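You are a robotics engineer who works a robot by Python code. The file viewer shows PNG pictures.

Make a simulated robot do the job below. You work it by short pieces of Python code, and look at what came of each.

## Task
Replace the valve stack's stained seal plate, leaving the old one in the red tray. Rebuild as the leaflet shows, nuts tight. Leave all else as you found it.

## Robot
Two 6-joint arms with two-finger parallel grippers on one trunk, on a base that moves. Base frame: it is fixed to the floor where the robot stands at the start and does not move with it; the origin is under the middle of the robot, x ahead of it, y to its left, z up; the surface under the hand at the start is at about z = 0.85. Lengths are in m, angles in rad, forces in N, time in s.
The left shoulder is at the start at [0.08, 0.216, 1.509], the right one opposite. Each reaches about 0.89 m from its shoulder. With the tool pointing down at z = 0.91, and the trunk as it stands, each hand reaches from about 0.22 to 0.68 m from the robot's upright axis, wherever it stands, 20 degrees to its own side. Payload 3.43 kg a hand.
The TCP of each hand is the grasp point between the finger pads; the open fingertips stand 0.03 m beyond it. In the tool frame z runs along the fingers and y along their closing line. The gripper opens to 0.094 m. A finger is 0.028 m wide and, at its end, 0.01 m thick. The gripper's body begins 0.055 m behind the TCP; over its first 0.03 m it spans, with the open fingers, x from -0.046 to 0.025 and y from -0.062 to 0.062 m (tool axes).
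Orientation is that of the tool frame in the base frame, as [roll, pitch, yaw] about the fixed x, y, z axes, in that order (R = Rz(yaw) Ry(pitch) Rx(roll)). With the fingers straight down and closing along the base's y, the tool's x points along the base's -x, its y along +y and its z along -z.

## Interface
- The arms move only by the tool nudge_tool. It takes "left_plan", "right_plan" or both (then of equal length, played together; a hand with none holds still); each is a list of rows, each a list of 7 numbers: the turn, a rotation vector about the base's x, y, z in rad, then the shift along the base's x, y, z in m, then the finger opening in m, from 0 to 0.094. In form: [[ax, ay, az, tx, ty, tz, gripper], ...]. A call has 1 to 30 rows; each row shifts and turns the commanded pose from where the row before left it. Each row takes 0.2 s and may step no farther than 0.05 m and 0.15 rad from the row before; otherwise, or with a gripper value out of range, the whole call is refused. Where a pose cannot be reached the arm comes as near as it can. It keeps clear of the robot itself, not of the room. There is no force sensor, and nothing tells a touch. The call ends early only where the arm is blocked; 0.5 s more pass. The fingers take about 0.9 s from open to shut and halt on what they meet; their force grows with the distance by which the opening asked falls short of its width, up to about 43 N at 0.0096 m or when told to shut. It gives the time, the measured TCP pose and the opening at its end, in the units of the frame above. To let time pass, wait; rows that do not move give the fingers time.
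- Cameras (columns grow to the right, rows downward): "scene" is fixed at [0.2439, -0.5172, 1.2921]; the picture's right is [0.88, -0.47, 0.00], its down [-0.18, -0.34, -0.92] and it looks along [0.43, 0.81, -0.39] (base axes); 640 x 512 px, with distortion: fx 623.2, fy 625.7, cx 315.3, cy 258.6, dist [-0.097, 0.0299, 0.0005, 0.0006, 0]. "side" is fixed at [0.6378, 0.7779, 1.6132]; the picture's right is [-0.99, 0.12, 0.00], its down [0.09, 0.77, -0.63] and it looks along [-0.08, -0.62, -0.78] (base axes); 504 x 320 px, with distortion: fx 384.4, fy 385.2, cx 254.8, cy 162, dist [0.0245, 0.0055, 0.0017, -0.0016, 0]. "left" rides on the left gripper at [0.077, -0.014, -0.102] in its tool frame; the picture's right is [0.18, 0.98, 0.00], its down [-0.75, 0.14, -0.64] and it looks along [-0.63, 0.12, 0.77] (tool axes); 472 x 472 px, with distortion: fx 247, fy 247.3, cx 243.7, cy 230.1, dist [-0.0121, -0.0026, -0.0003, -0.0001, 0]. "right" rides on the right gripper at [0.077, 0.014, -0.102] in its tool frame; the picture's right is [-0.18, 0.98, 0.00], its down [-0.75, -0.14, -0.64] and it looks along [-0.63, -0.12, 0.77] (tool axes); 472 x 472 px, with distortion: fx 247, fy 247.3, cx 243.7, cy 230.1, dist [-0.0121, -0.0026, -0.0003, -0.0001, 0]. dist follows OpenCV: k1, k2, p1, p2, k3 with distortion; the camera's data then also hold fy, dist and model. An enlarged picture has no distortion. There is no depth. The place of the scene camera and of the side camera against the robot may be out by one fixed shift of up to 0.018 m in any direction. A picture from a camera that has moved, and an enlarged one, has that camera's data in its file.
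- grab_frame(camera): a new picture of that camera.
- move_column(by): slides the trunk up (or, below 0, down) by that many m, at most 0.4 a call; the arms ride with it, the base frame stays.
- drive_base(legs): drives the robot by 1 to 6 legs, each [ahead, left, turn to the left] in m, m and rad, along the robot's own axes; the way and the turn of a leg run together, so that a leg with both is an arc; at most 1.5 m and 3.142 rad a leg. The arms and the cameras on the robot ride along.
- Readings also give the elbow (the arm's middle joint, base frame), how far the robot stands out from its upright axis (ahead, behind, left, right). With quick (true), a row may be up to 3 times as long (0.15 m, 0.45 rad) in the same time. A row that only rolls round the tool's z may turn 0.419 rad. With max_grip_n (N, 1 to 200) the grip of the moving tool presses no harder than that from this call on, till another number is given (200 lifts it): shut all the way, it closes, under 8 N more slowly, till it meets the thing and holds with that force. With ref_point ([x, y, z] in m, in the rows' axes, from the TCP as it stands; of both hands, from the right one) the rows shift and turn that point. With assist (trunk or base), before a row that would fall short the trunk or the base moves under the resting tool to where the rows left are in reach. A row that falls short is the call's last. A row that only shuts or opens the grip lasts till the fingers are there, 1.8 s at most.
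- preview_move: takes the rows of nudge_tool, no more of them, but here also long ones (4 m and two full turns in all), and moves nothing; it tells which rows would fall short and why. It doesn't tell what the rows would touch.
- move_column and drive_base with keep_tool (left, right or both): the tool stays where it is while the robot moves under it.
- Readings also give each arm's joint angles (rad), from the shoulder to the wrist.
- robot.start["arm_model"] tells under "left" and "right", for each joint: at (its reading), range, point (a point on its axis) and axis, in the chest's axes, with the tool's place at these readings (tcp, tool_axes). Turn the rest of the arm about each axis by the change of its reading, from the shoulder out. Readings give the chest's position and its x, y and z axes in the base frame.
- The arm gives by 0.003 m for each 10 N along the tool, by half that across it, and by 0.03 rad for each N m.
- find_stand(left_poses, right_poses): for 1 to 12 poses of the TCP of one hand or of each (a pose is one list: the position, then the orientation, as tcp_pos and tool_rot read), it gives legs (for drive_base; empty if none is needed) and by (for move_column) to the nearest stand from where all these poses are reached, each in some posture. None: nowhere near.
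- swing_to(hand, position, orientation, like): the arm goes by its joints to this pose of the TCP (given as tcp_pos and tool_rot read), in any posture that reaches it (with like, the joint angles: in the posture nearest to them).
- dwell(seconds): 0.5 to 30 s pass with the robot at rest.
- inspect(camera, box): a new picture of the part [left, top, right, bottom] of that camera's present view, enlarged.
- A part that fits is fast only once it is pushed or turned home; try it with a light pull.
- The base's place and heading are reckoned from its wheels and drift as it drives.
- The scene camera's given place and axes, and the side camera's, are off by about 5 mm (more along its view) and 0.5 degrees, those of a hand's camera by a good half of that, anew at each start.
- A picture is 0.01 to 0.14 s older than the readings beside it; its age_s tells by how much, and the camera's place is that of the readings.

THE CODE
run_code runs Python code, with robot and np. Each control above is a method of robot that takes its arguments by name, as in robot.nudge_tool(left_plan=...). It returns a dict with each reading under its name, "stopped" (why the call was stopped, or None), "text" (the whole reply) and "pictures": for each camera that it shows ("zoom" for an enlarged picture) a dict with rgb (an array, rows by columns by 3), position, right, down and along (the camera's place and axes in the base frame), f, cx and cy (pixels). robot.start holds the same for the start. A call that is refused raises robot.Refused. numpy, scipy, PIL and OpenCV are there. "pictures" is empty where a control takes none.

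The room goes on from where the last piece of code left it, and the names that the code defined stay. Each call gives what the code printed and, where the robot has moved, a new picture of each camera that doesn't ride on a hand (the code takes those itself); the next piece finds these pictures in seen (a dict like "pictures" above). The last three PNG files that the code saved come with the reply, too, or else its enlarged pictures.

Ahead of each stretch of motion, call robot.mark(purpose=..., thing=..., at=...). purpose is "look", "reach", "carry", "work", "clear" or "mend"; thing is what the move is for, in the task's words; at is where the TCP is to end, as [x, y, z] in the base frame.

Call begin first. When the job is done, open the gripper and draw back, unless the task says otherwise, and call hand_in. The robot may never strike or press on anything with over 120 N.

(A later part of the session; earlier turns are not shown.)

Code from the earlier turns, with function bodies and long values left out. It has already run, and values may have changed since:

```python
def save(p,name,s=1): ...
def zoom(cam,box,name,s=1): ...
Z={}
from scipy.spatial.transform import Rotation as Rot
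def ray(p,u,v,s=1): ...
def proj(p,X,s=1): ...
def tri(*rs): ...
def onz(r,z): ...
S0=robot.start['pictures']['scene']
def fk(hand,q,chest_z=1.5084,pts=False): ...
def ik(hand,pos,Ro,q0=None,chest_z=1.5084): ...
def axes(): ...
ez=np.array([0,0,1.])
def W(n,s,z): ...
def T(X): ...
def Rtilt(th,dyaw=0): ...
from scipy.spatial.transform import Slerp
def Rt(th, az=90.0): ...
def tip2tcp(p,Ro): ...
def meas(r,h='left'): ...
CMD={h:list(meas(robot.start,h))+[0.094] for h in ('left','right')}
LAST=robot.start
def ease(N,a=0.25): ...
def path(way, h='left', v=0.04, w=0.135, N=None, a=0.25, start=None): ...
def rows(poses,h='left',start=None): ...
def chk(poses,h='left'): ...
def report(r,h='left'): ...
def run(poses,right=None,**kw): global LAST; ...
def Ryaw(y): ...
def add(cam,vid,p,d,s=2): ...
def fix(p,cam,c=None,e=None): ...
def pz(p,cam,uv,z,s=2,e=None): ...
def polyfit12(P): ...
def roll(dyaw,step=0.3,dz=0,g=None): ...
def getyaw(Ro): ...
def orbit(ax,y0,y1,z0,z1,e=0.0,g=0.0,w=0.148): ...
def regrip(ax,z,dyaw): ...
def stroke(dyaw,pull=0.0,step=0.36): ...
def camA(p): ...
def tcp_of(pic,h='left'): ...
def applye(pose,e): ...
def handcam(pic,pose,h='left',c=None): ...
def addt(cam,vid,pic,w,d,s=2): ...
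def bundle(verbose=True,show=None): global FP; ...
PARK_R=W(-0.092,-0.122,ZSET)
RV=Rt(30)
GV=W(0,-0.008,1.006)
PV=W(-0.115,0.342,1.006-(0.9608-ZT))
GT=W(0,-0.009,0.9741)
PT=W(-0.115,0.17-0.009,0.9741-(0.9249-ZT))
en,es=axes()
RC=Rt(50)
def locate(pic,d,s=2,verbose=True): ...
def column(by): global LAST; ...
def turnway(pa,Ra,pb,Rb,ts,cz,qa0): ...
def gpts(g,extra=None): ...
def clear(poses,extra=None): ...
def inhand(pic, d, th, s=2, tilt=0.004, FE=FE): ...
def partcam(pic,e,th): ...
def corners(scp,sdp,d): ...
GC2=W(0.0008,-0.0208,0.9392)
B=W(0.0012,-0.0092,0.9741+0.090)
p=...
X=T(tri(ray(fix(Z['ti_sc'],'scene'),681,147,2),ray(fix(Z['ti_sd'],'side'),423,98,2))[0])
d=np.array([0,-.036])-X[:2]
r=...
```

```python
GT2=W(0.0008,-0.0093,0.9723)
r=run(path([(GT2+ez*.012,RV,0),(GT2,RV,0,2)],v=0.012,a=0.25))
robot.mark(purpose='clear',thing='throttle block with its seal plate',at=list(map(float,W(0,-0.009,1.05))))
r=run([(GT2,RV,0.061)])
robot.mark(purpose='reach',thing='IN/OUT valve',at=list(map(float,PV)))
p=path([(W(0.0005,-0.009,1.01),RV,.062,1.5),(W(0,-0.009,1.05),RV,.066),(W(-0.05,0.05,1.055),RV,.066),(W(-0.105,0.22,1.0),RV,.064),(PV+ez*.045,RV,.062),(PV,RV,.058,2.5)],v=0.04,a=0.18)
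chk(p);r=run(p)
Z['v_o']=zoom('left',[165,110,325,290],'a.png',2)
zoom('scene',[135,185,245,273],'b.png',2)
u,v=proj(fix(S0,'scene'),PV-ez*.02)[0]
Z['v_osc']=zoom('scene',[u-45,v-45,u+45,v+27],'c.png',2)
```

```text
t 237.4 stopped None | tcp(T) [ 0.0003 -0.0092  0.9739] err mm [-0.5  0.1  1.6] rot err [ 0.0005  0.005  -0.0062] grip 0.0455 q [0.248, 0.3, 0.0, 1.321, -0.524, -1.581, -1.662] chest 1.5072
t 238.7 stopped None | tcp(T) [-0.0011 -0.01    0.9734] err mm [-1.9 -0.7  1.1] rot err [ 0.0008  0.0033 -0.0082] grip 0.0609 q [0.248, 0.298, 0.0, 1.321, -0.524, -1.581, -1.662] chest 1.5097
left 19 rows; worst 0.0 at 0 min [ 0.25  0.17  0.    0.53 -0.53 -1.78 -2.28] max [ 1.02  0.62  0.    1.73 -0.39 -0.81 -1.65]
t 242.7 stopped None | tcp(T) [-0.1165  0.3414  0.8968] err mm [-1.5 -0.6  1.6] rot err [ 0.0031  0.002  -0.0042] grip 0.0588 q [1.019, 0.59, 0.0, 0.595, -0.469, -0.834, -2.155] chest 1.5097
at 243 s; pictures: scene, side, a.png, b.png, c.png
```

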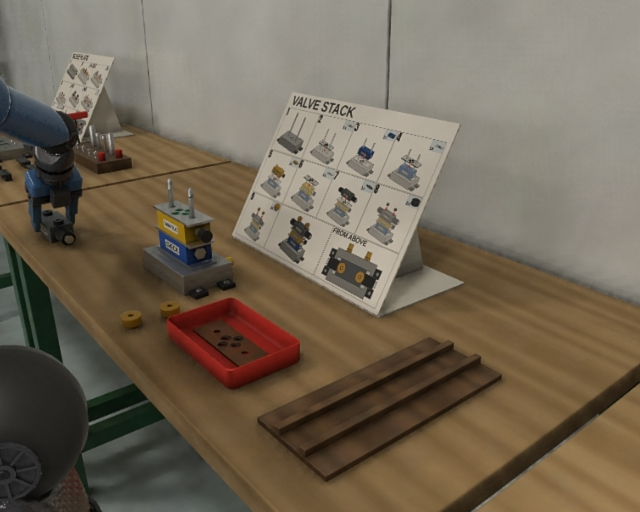

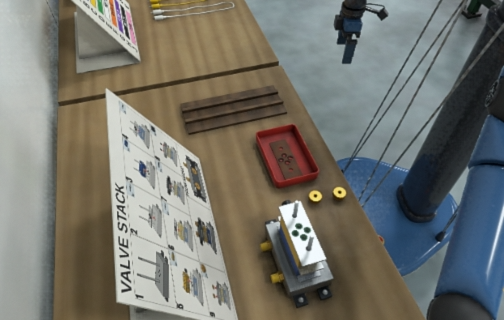

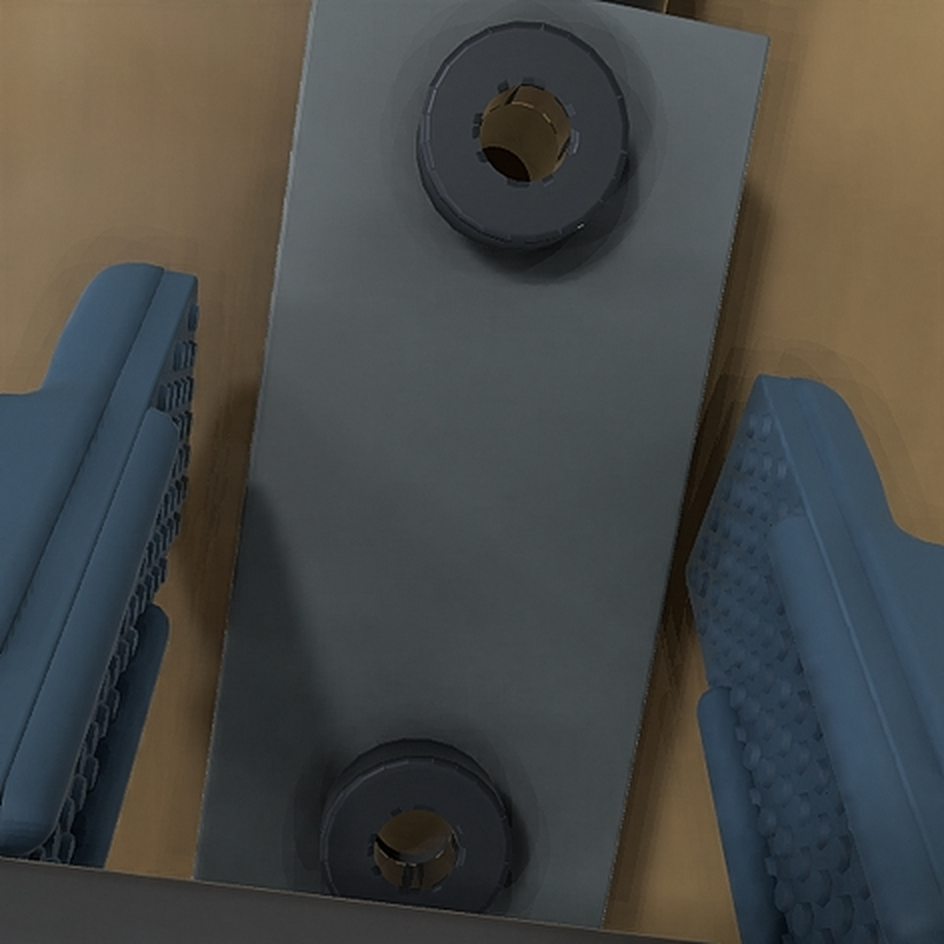

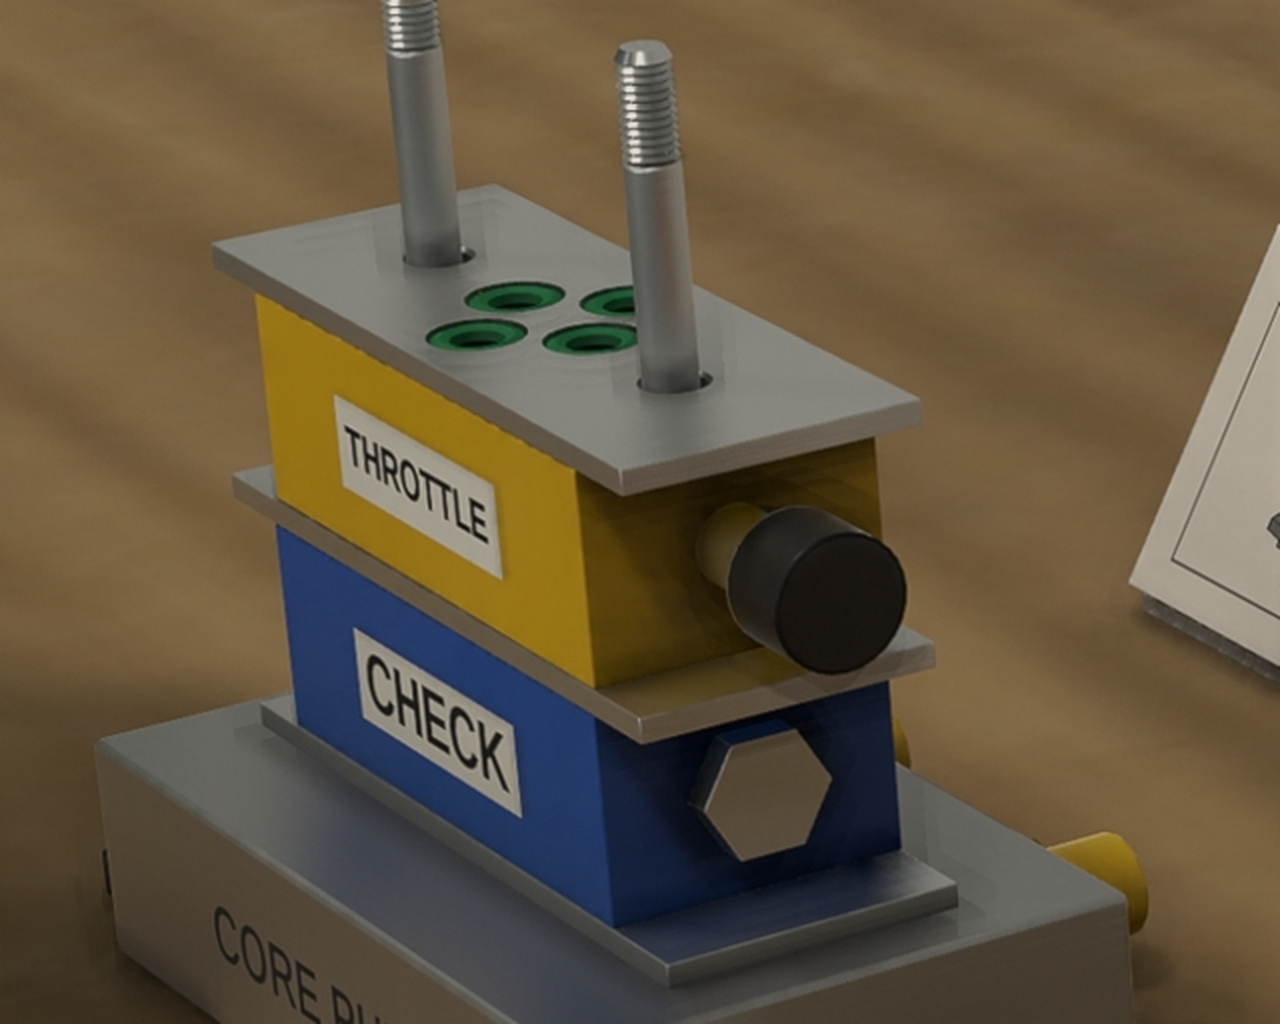

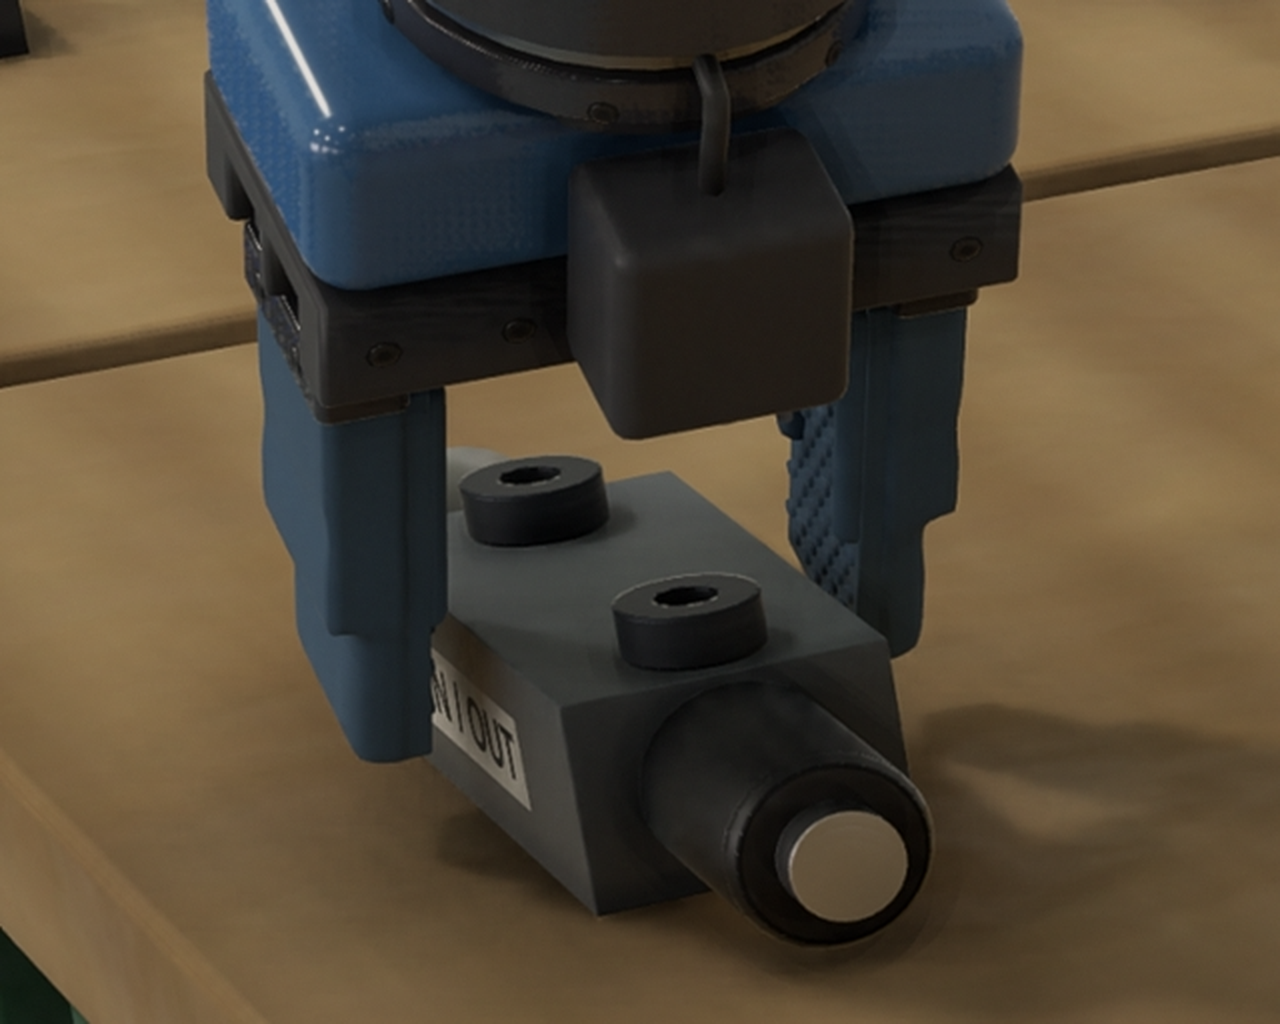

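```python
r=run([(PV,RV,0)])
assert 0.043<r['left_grip_width']<0.048
Z['v_g']=zoom('left',[165,110,325,290],'c.png',2)
robot.mark(purpose='carry',thing='IN/OUT valve with its two spacers',at=list(map(float,GV)))
B=W(0.0008,-0.0092,1.006+0.054)
p=path([(PV+ez*.03,RV,0,1.6),(W(-0.110,0.27,0.975),RV,0),(W(-0.075,0.11,1.052),RV,0),(B+ez*.008+es*.004-en*.003,RV,0,1.2),(B,RV,0,3.5)],v=0.023,a=0.22)
chk(p)
for q in p: print(T(q[0]),end=' ')
r=run(p)
Z['vi_l']=zoom('left',[165,110,325,290],'a.png',2)
Z['vi_sc']=zoom('scene',[135,150,235,230],'b.png',2)
Z['vi_sd']=robot.inspect(camera='side',box=[270,175,350,265])['pictures']['zoom']
```

```text
t 244.3 stopped None | tcp(T) [-0.1163  0.3416  0.8963] err mm [-1.3 -0.4  1.1] rot err [ 0.0031  0.002  -0.0042] grip 0.0457 q [1.019, 0.592, 0.0, 0.592, -0.471, -0.833, -2.154] chest 1.5096
left 29 rows; worst 0.0 at 0 min [ 0.25  0.18  0.    0.55 -0.54 -1.82 -2.26] max [ 1.02  0.61  0.    1.73 -0.4  -0.81 -1.79]
[-0.115   0.342   0.8963] [-0.115   0.342   0.8998] [-0.115   0.342   0.9055] [-0.115   0.342   0.9133] [-0.115   0.342   0.9231] [-0.1148  0.3377  0.9348] [-0.1139  0.3203  0.9483] [-0.1124  0.2963  0.9612] [-0.1103  0.273   0.9733] [-0.1079  0.2534  0.9848] [-0.105   0.233   0.9966] [-0.1016  0.2121  1.0084] [-0.0976  0.1911  1.0197] [-0.0931  0.1703  1.0301] [-0.0879  0.1499  1.0391] [-0.0822  0.1304  1.0464] [-0.0758  0.1121  1.0516] [-0.0677  0.0938  1.0551] [-0.0569  0.0742  1.0583] [-0.0446  0.0544  1.0613] [-0.0319  0.0356  1.0638] [-0.0201  0.0189  1.0658] [-0.0103  0.0056  1.0673] [-0.0043 -0.0024  1.0679] [-0.0016 -0.006   1.0677] [-0.0002 -0.0079  1.0651] [ 0.0005 -0.0088  1.0623] [ 0.0007 -0.0091  1.0605] [ 0.0008 -0.0092  1.06  ] t 251.1 stopped None | tcp(T) [ 0.0005 -0.0094  1.061 ] err mm [-0.3 -0.2  1. ] rot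 err [ 0.0008  0.0033 -0.0052] grip 0.0457 q [0.248, 0.316, 0.0, 1.571, -0.541, -1.81, -1.794] chest 1.5073
at 251 s; pictures: scene, side, c.png, a.png, b.png
```

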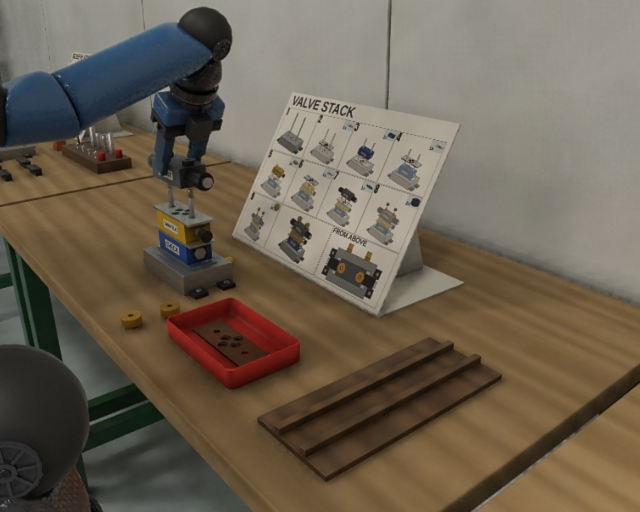

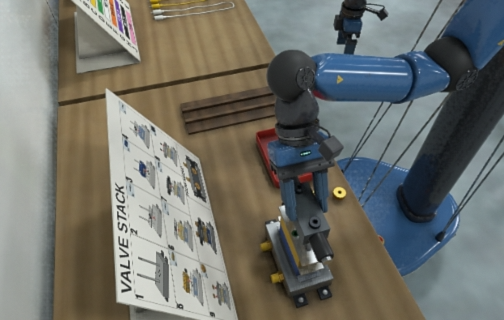

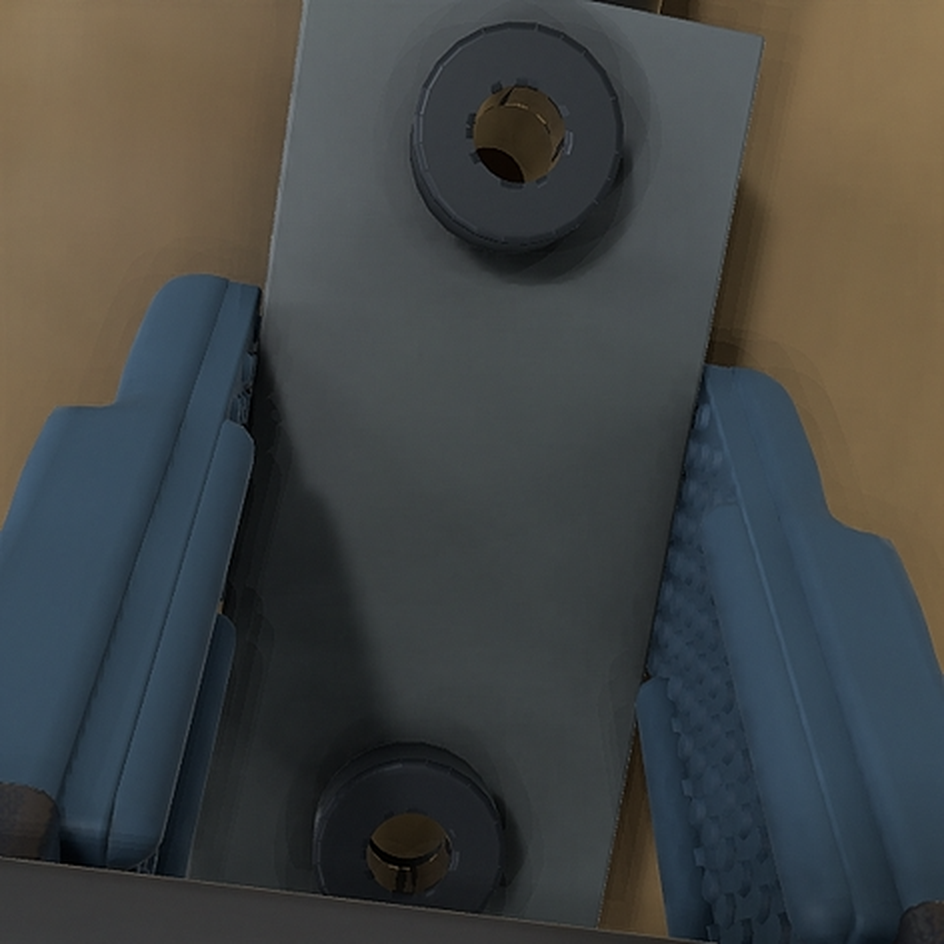

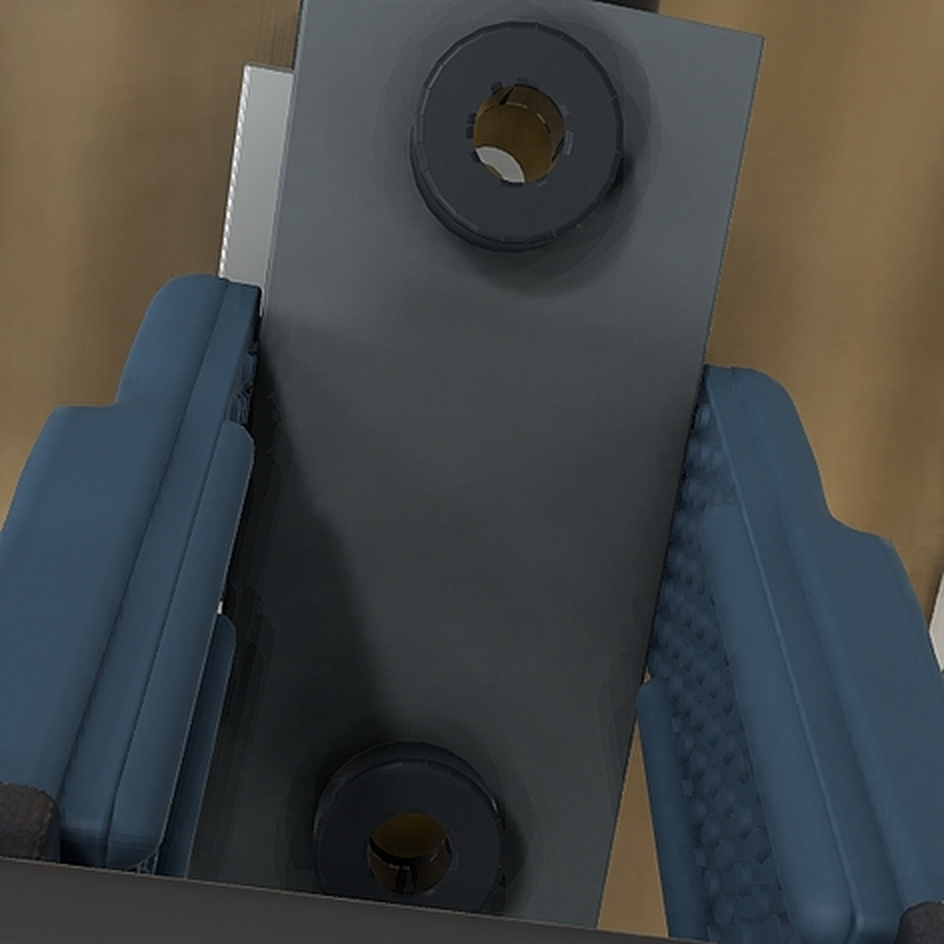

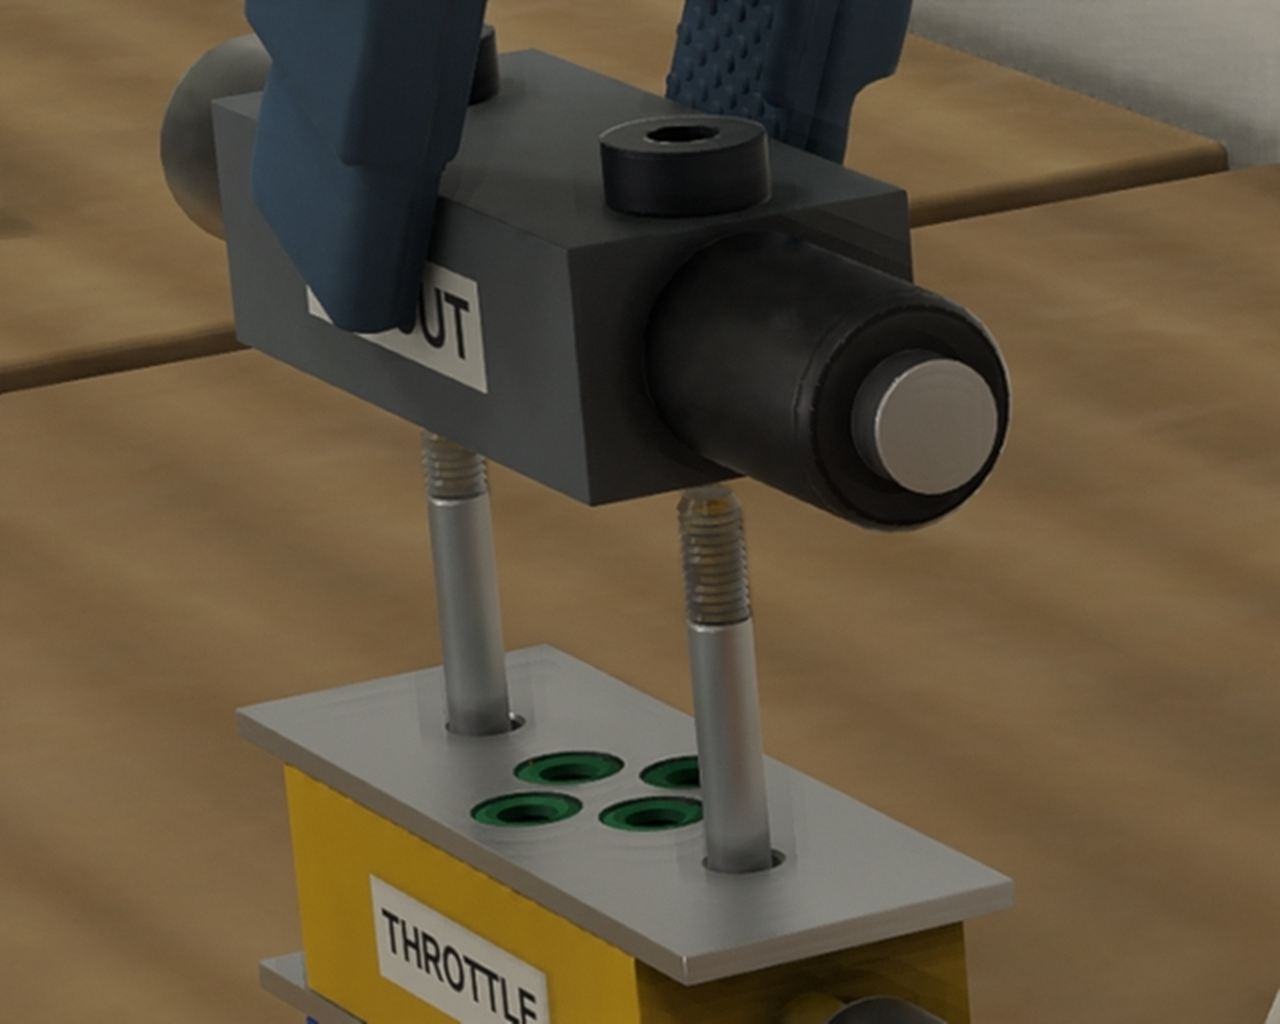

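```python
save(Z['vi_sd'],'c.png',2)
sc=fix(Z['vi_sc'],'scene')
FV=dict(cr=(.0228,.0498),sf=(0,.036,.008),sn=(0,-.036,.008))
e0=inhand(Z['gv'],dict(cr=(764,53),sf=(530,137),sn=(411,862)),30,FE=FV)
P=locate(Z['vi_l'],dict(bFL=(246,65)))
for zt in (1.0465,1.0475):
    print(zt,[(T(onz(ray(sc,*uv,2),zt))*1e3).round(1) for uv in [(213,99),(569,250),(907,190),(533,49)]],(T(onz(ray(sc,683,133,2),zt+.008))*1e3).round(1))
hc=handcam(Z['vi_l'],P)
zt=T(P[0])[2]-e0[2]
print(zt,'corner BL',T(onz(ray(hc,764,37,2),zt))*1e3,'spacers',T(onz(ray(hc,520,133,2),zt+.008))*1e3,T(onz(ray(hc,410,852,2),zt+.008))*1e3)
```

```text
tcp in part mm [-0.  -7.4 13.3] rot mrad [-0.2 -0.1  1.7] res 0.2
true tcp [ 0.0005 -0.0096  1.061 ] vs cmd mm [-0.3 -0.4  1. ] rot (n,s,z) mrad [ 0.3  1.4 -3.4] res 0.3
1.0465 [array([ -22.8,   48.2, 1046.5]), array([ -23.2,  -50.9, 1046.5]), array([  22.4,  -50.7, 1046.5]), array([  22. ,   47.6, 1046.5])] [  -0.1  -37.1 1054.5]
1.0475 [array([ -24.5,   44.1, 1047.5]), array([ -24.9,  -54.5, 1047.5]), array([  20.5,  -54.3, 1047.5]), array([  20. ,   43.6, 1047.5])] [  -2.   -40.9 1055.5]
1.047775591567491 corner BL [  23.2972   48.965  1047.7756] spacers [  -0.2224   33.9656 1055.7756] [   0.1082  -37.1566 1055.7756]
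at 251 s; pictures: c.png
```

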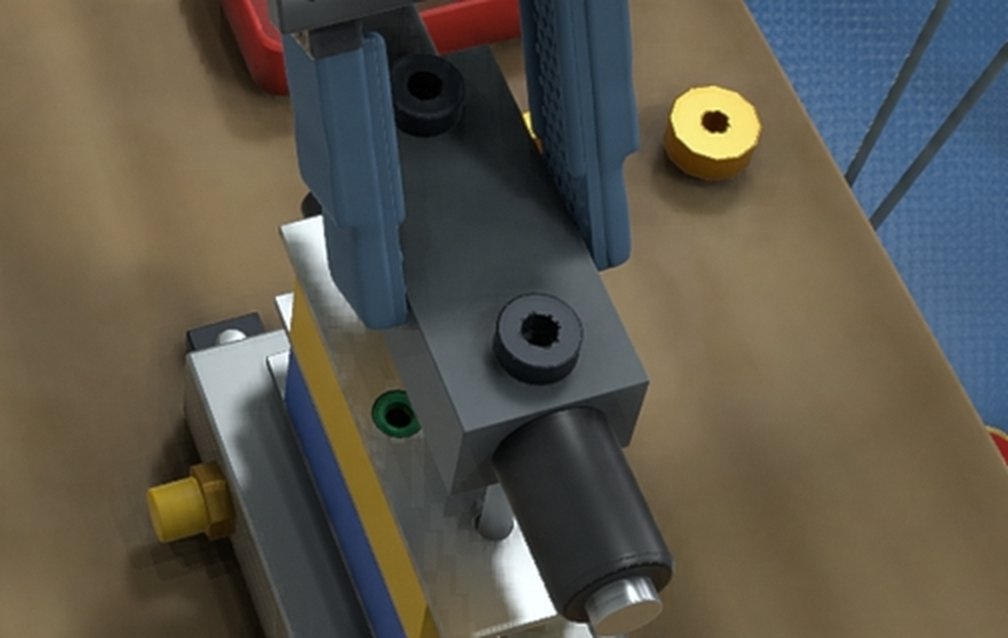

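```python
corners(Z['vi_sc'],Z['vi_sd'],dict(FL=((213,99),(649,381)),BL=((533,49),(464,432)),spR=((683,133),(423,85))))
B2=B+es*.0011
r=run(path([(B2-ez*.002,RV,0),(B2-ez*.016,RV,0)],v=0.004,a=0.2))
if r['left_tcp_pos'][2]-CMD['left'][0][2]<0.003:
    r=run(path([(B2-ez*.032,RV,0),(B2-ez*.045,RV,0,2.5)],v=0.007,a=0.2))
Z['vi_l2']=zoom('left',[165,110,325,290],'a.png',2)
Z['vi_sc2']=zoom('scene',[135,155,235,235],'b.png',2)
```

```text
FL [ -22.3   49.7 1046.2] [0.0002, 0.0002]
BL [  22.8   49.3 1046.1] [0.0001, 0.0001]
spR [  -0.3  -37.7 1054.6] [0.0001, 0.0001]
t 252.6 stopped None | tcp(T) [-0.0011 -0.0085  1.0455] err mm [-1.9 -0.4  1.5] rot err [-0.001   0.0021 -0.0057] grip 0.0457 q [0.251, 0.305, 0.0, 1.538, -0.534, -1.772, -1.775] chest 1.5073
t 254.5 stopped None | tcp(T) [-0.0002 -0.0103  1.0163] err mm [-1.  -2.2  1.3] rot err [-0.0002  0.0031 -0.0052] grip 0.0457 q [0.248, 0.297, 0.0, 1.457, -0.529, -1.696, -1.726] chest 1.5073
at 255 s; pictures: scene, side, a.png, b.png
```

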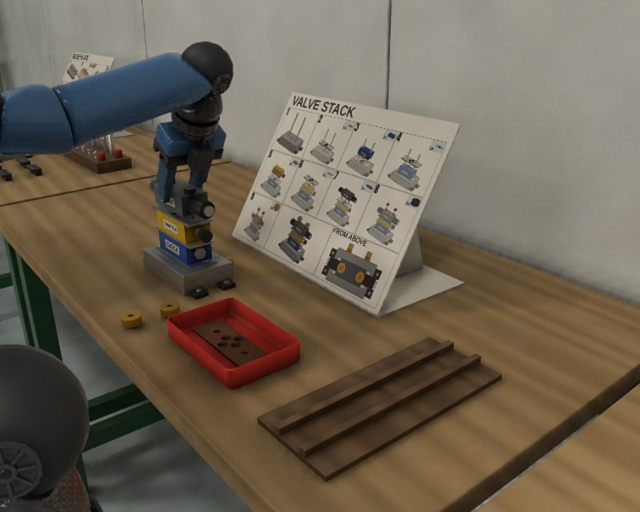

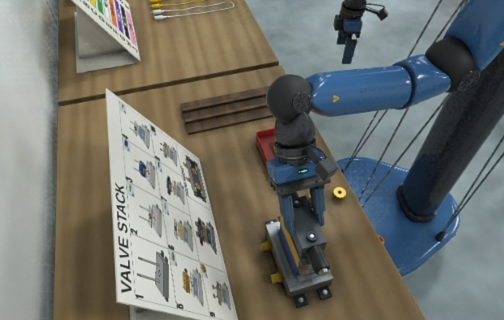

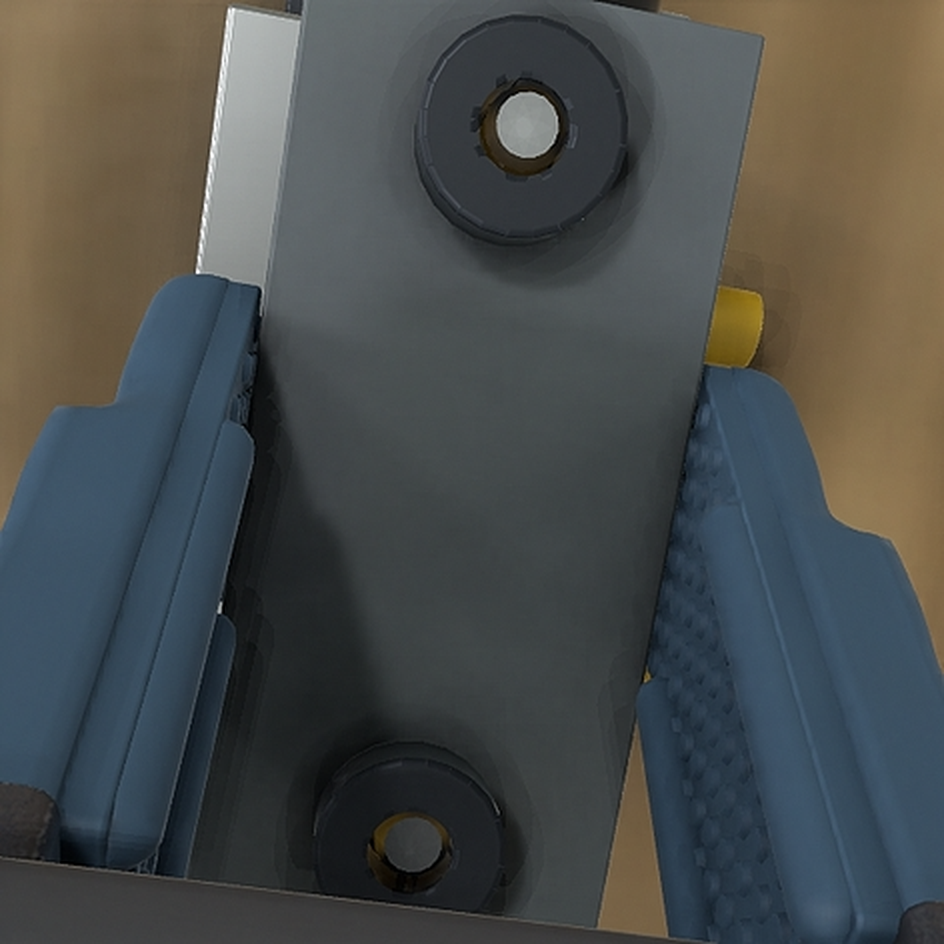

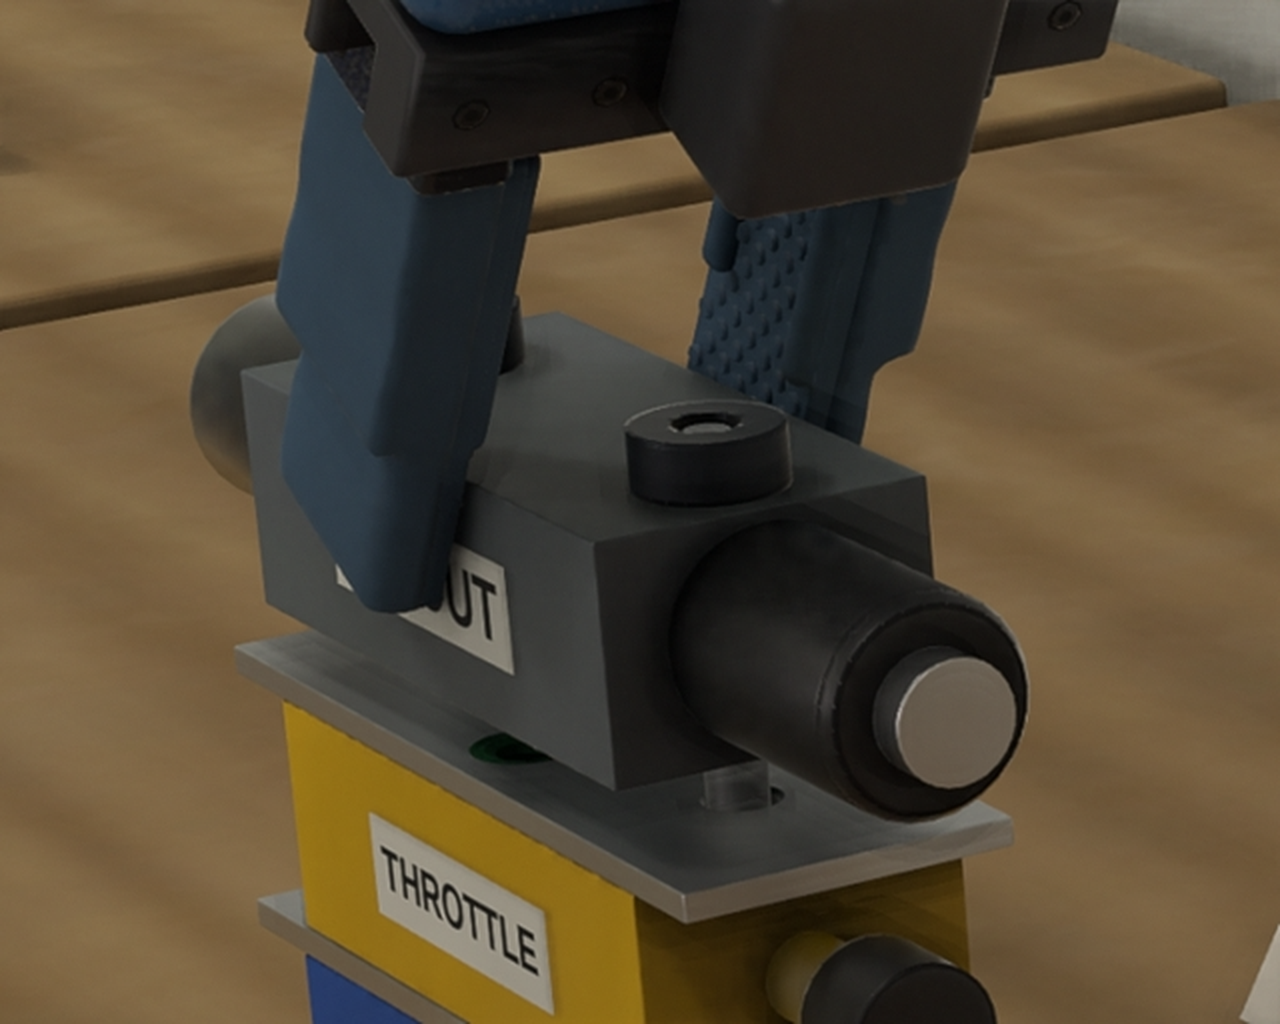

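```python
GV2=W(0.0005,-0.0087,1.0048)
r=run(path([(GV2,RV,0)],v=0.004,a=0.25))
robot.mark(purpose='clear',thing='IN/OUT valve with its two spacers',at=list(map(float,GV2+ez*.045)))
r=run([(GV2,RV,0.061)])
YG=np.radians(46);RG=Ryaw(YG);mid=Slerp([0,1],Rot.from_matrix([RV,RG]))
robot.mark(purpose='reach',thing='right nut',at=list(map(float,PARK_R)))
p=path([(GV2+ez*.044,RV,.064,1.5),(W(-0.06,-0.05,1.05),mid(.22).as_matrix(),.06),(W(-0.10,-0.105,0.985),mid(.62).as_matrix(),.052),(PARK_R+ez*.035,mid(.97).as_matrix(),.044),(PARK_R,RG,.042,2.5)],a=0.15)
chk(p);clear(p)
r=run(p)
Z['nr_o']=zoom('left',[185,150,315,280],'a.png',2)
zoom('side',[255,170,345,290],'b.png',2)
```

```text
t 255.5 stopped None | tcp(T) [-0.0003 -0.0096  1.0067] err mm [-0.8 -0.9  1.9] rot err [ 0.0021  0.0018 -0.0052] grip 0.0457 q [0.246, 0.293, 0.0, 1.433, -0.529, -1.672, -1.71] chest 1.5074
t 256.5 stopped None | tcp(T) [-0.0006 -0.0097  1.0073] err mm [-1.1 -1.   2.5] rot err [ 0.0021  0.0018 -0.0062] grip 0.0608 q [0.246, 0.293, 0.0, 1.431, -0.529, -1.67, -1.709] chest 1.5077
left 24 rows; worst 0.0053 at 9 min [ 0.17  0.04  0.    1.44 -0.53 -2.01 -1.77] max [ 0.25  0.31  0.    1.74  0.   -1.5   0.56]
lowest [0.977 0.991 1.011 1.015 1.015 1.014 1.013 1.011 1.004 0.995 0.983 0.971 0.959 0.948 0.938 0.929 0.919 0.909 0.898 0.886 0.872 0.861 0.855 0.852]
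leaflet 0.15 studs [0.035 0.035 0.039 0.039 0.029 0.019 0.022 0.031 0.04  0.051 0.062 0.073 0.073 0.072 0.073 0.076 0.077 0.076 0.076 0.077 0.078 0.078 0.079 0.079]
t 259.1 stopped None | tcp(T) [-0.0662 -0.0578  1.0469] err mm [ 25.5  64.3 164.5] rot err [ 0.1403  0.453  -1.5567] grip 0.0575 q [0.19, 0.194, 0.0, 1.726, -0.452, -2.007, -1.145] chest 1.5077
at 259 s; pictures: scene, side, a.png, b.png
```

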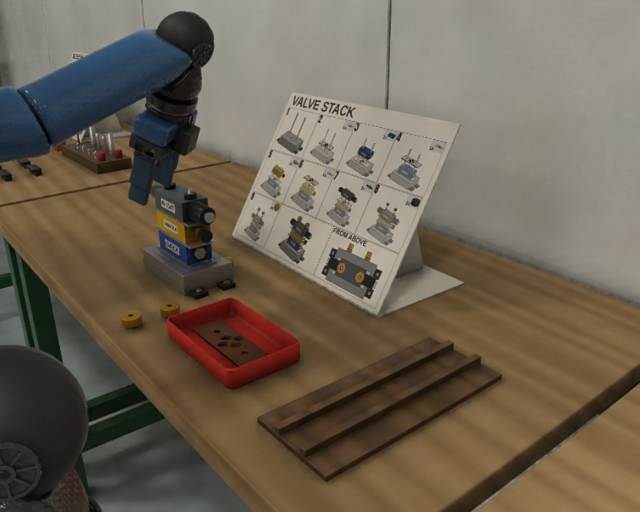

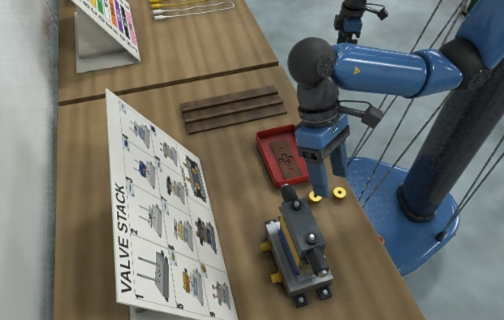

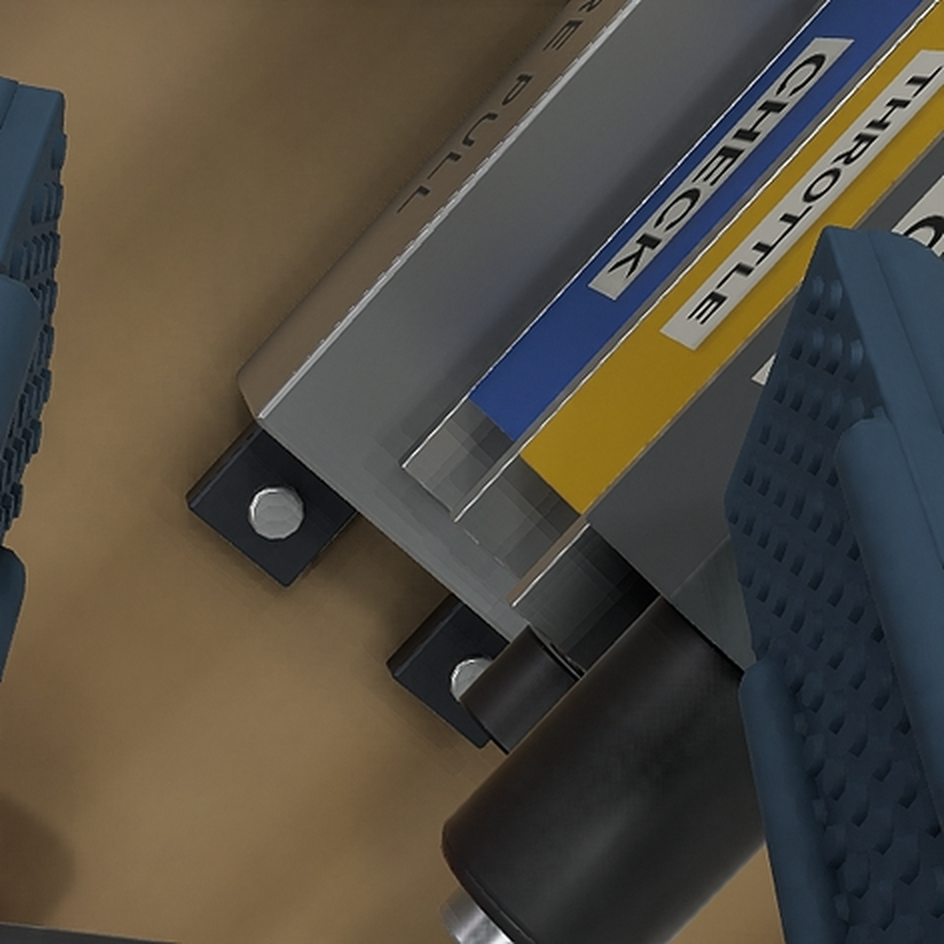

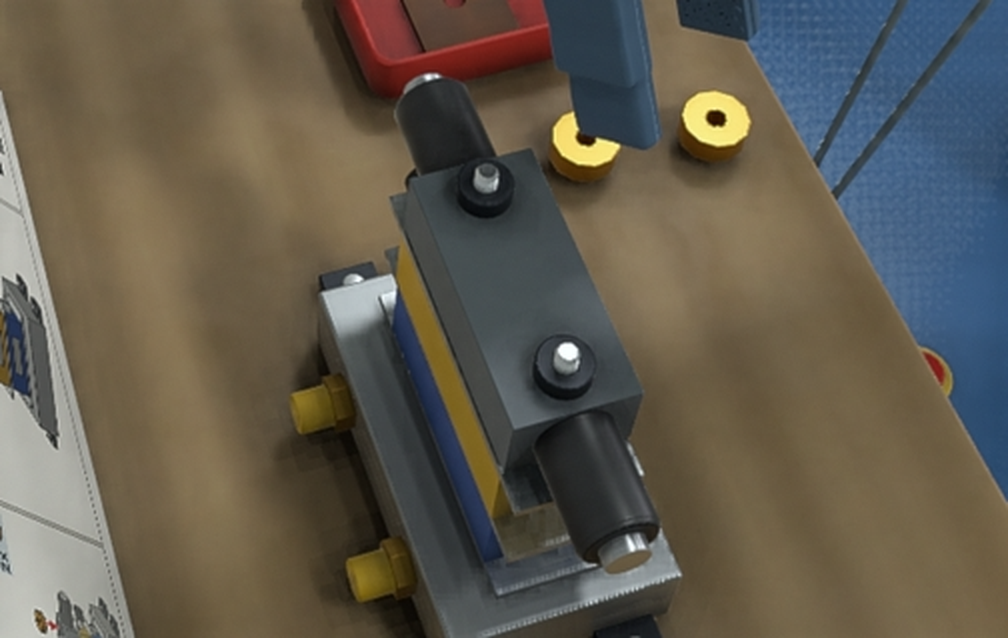

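```python
print(r['text'])
pm,Rm=meas(r)
for i in range(6,11): print(i+1,(T(p[i][0])-T(pm))*1e3,Rot.from_matrix(p[i][1]@Rm.T).as_rotvec())
zoom('scene',[135,165,245,253],'b.png',2)
```

```text
clock: 259.1
left_tcp_pos: [0.4521, 0.3705, 1.0469]
left_tool_rot: [3.003, -0.405, 2.39]
left_grip_width: 0.0575
left_joint angles: [0.19, 0.194, 0.0, 1.726, -0.452, -2.007, -1.145]
left_elbow: [0.1817, 0.2359, 1.1597]
left hand out of reach, approached as far as the arm can: row 9 (row 9: joint 5 at its end (1 is at the shoulder); short by 0.013 m and 0.122 rad)
right_tcp_pos: [0.2267, -0.2319, 0.8906]
right_tool_rot: [3.141, 0.0, 3.038]
right_grip_width: 0.0939
right_joint angles: [0.117, -0.557, 0.0, 1.972, 0.002, -1.415, -0.014]
right_elbow: [-0.0781, -0.197, 1.1797]
left joints allow a turn about the tool's z of: [1.745, -4.014]
trunk travel left (down, up): [-0.84, 0.0]
robot x, y, heading: [0.0014, 0.0006, 0.001]
stands out: [0.545, 0.332, 0.416, 0.304]
chest position: [-0.0006, 0.0008, 1.5077]
chest axes: [[1.0, 0.0, -0.0001], [0.0, 1.0, -0.0001], [0.0001, 0.0001, 1.0]]
7 [ 8.4678 10.0501  3.0969] [ 0.0063  0.0393 -0.1329]
8 [-0.6635  0.1336  1.5468] [-0.0047  0.0028 -0.0075]
9 [-8.9775 -9.6398 -4.367 ] [-0.0157 -0.0337  0.1178]
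10 [-16.5577 -19.1062 -13.6402] [-0.0266 -0.0702  0.2432]
11 [-23.1183 -27.9283 -25.1421] [-0.0375 -0.1068  0.3685]
at 259 s; pictures: b.png
```

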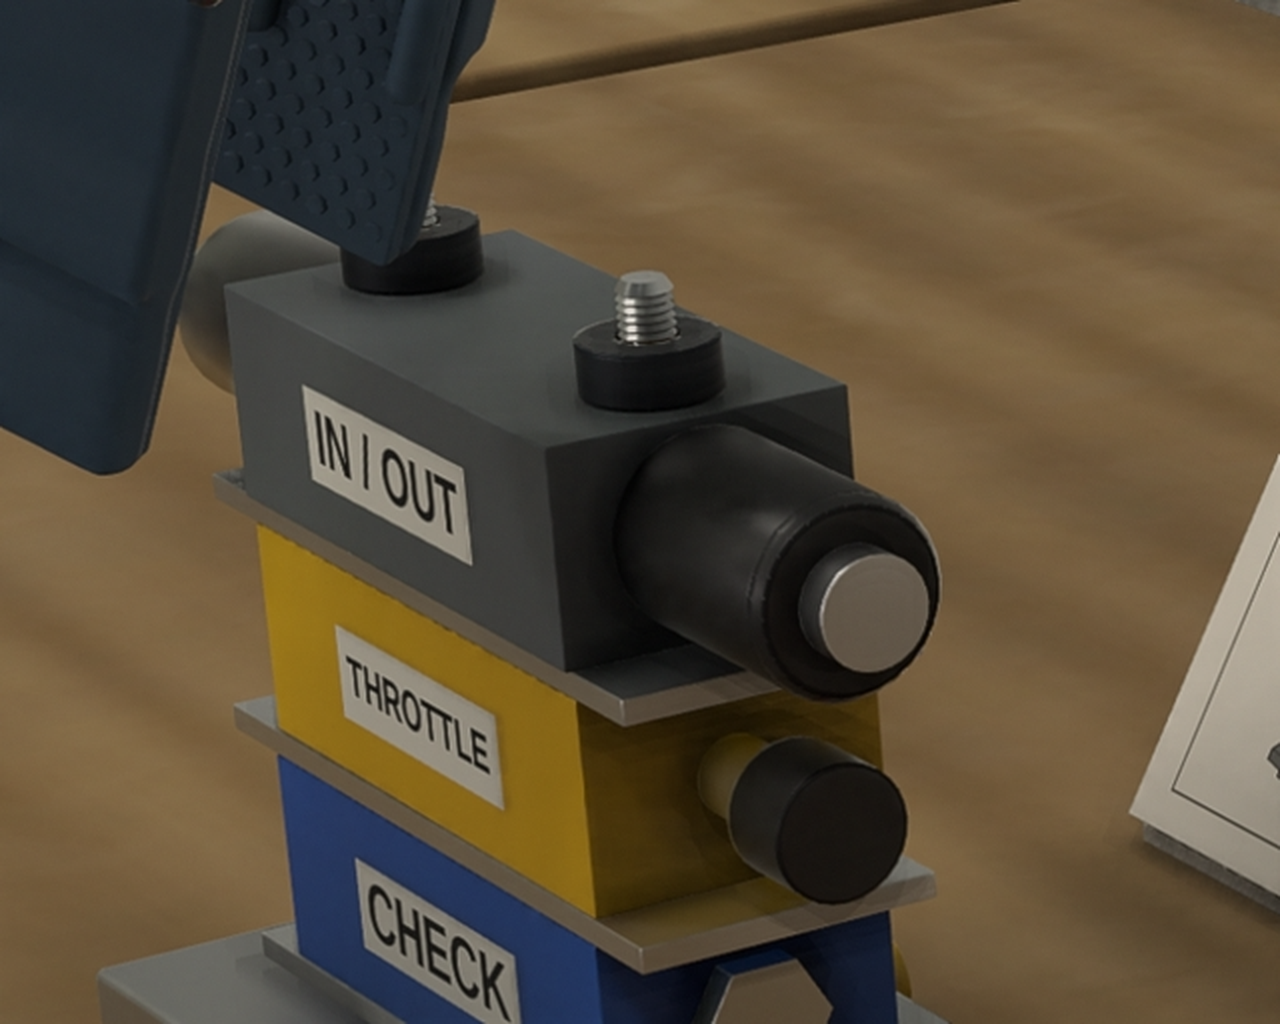

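```python
print(robot.preview_move(left_plan=[[0,0,0,0,0,0,.0575]])['text'])
CMD['left']=list(p[7])
def run(poses,right=None,**kw):
    global LAST
    for i in range(0,len(poses),30):
        rw=rows(poses[i:i+30])
        if i==0:
            t=robot.preview_move(left_plan=rw)['text']
            assert 'would fall short' not in t,t
        r=robot.nudge_tool(left_plan=rw,**kw);LAST=r;CMD['left']=list(poses[i:i+30][-1]);report(r)
        assert not r['stopped'] and 'out of reach' not in r['text'],r['text']
    return r
mid=Slerp([0,1],Rot.from_matrix([CMD['left'][1],RG]))
p2=path([(W(-0.088,-0.082,1.005),mid(.25).as_matrix(),.054),(W(-0.098,-0.113,0.955),mid(.65).as_matrix(),.048),(PARK_R+ez*.032,RG,.044)],a=0.15)
chk(p2);clear(p2);print(robot.preview_move(left_plan=rows(p2))['text'])
for q in p2: print(T(q[0]+q[1]@np.array([0,q[2]/2+.012,.03])),end=' ')
```

```text
every row is in reach
left 15 rows; worst 0.0005 at 0 min [ 0.19  0.04  0.    1.56 -0.44 -2.01 -1.12] max [ 0.24  0.19  0.    1.73  0.   -1.6   0.56]
lowest [1.007 0.997 0.983 0.97  0.959 0.949 0.94  0.931 0.923 0.915 0.907 0.899 0.891 0.886 0.884]
leaflet 0.198 studs [0.032 0.038 0.049 0.059 0.061 0.06  0.062 0.067 0.072 0.077 0.077 0.077 0.078 0.078 0.079]
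every row is in reach
[-0.0387 -0.0246  1.0229] [-0.0471 -0.0281  1.0132] [-0.059  -0.0337  0.9994] [-0.0689 -0.0395  0.9865] [-0.0765 -0.0457  0.9749] [-0.0837 -0.0525  0.9641] [-0.0905 -0.0596  0.9539] [-0.0967 -0.0663  0.944 ] [-0.102  -0.072   0.9339] [-0.1063 -0.0766  0.9237] [-0.1093 -0.0813  0.9134] [-0.1111 -0.0861  0.9033] [-0.1117 -0.0908  0.8932] [-0.1116 -0.0936  0.8866] [-0.1114 -0.0945  0.8844]
at 259 s; pictures: scene, side
```

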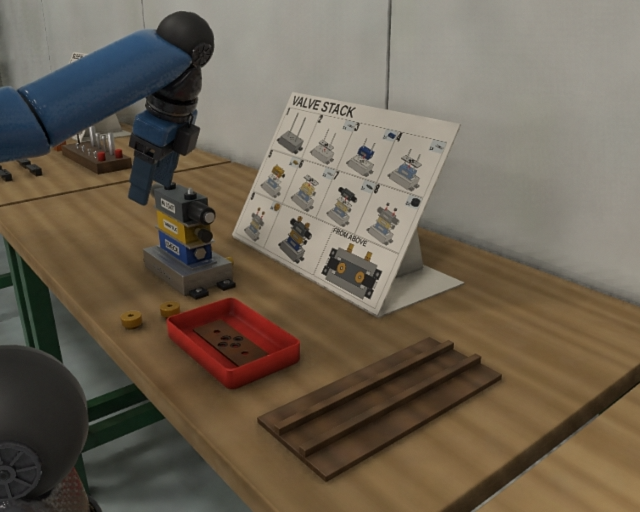

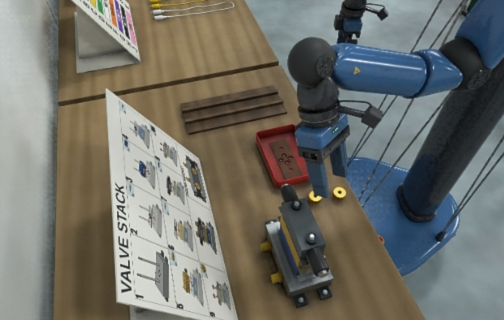

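```python
r=run(p2)
Z['nr_o']=zoom('left',[175,110,325,260],'a.png',2)
```

```text
t 262.8 stopped None | tcp(T) [-0.0934 -0.1214  0.9134] err mm [-1.7  0.7 -1. ] rot err [-0.0025  0.0002  0.0087] grip 0.0444 q [0.239, 0.038, 0.0, 1.557, 0.002, -1.595, 0.574] chest 1.5077
at 263 s; pictures: scene, side, a.png
```

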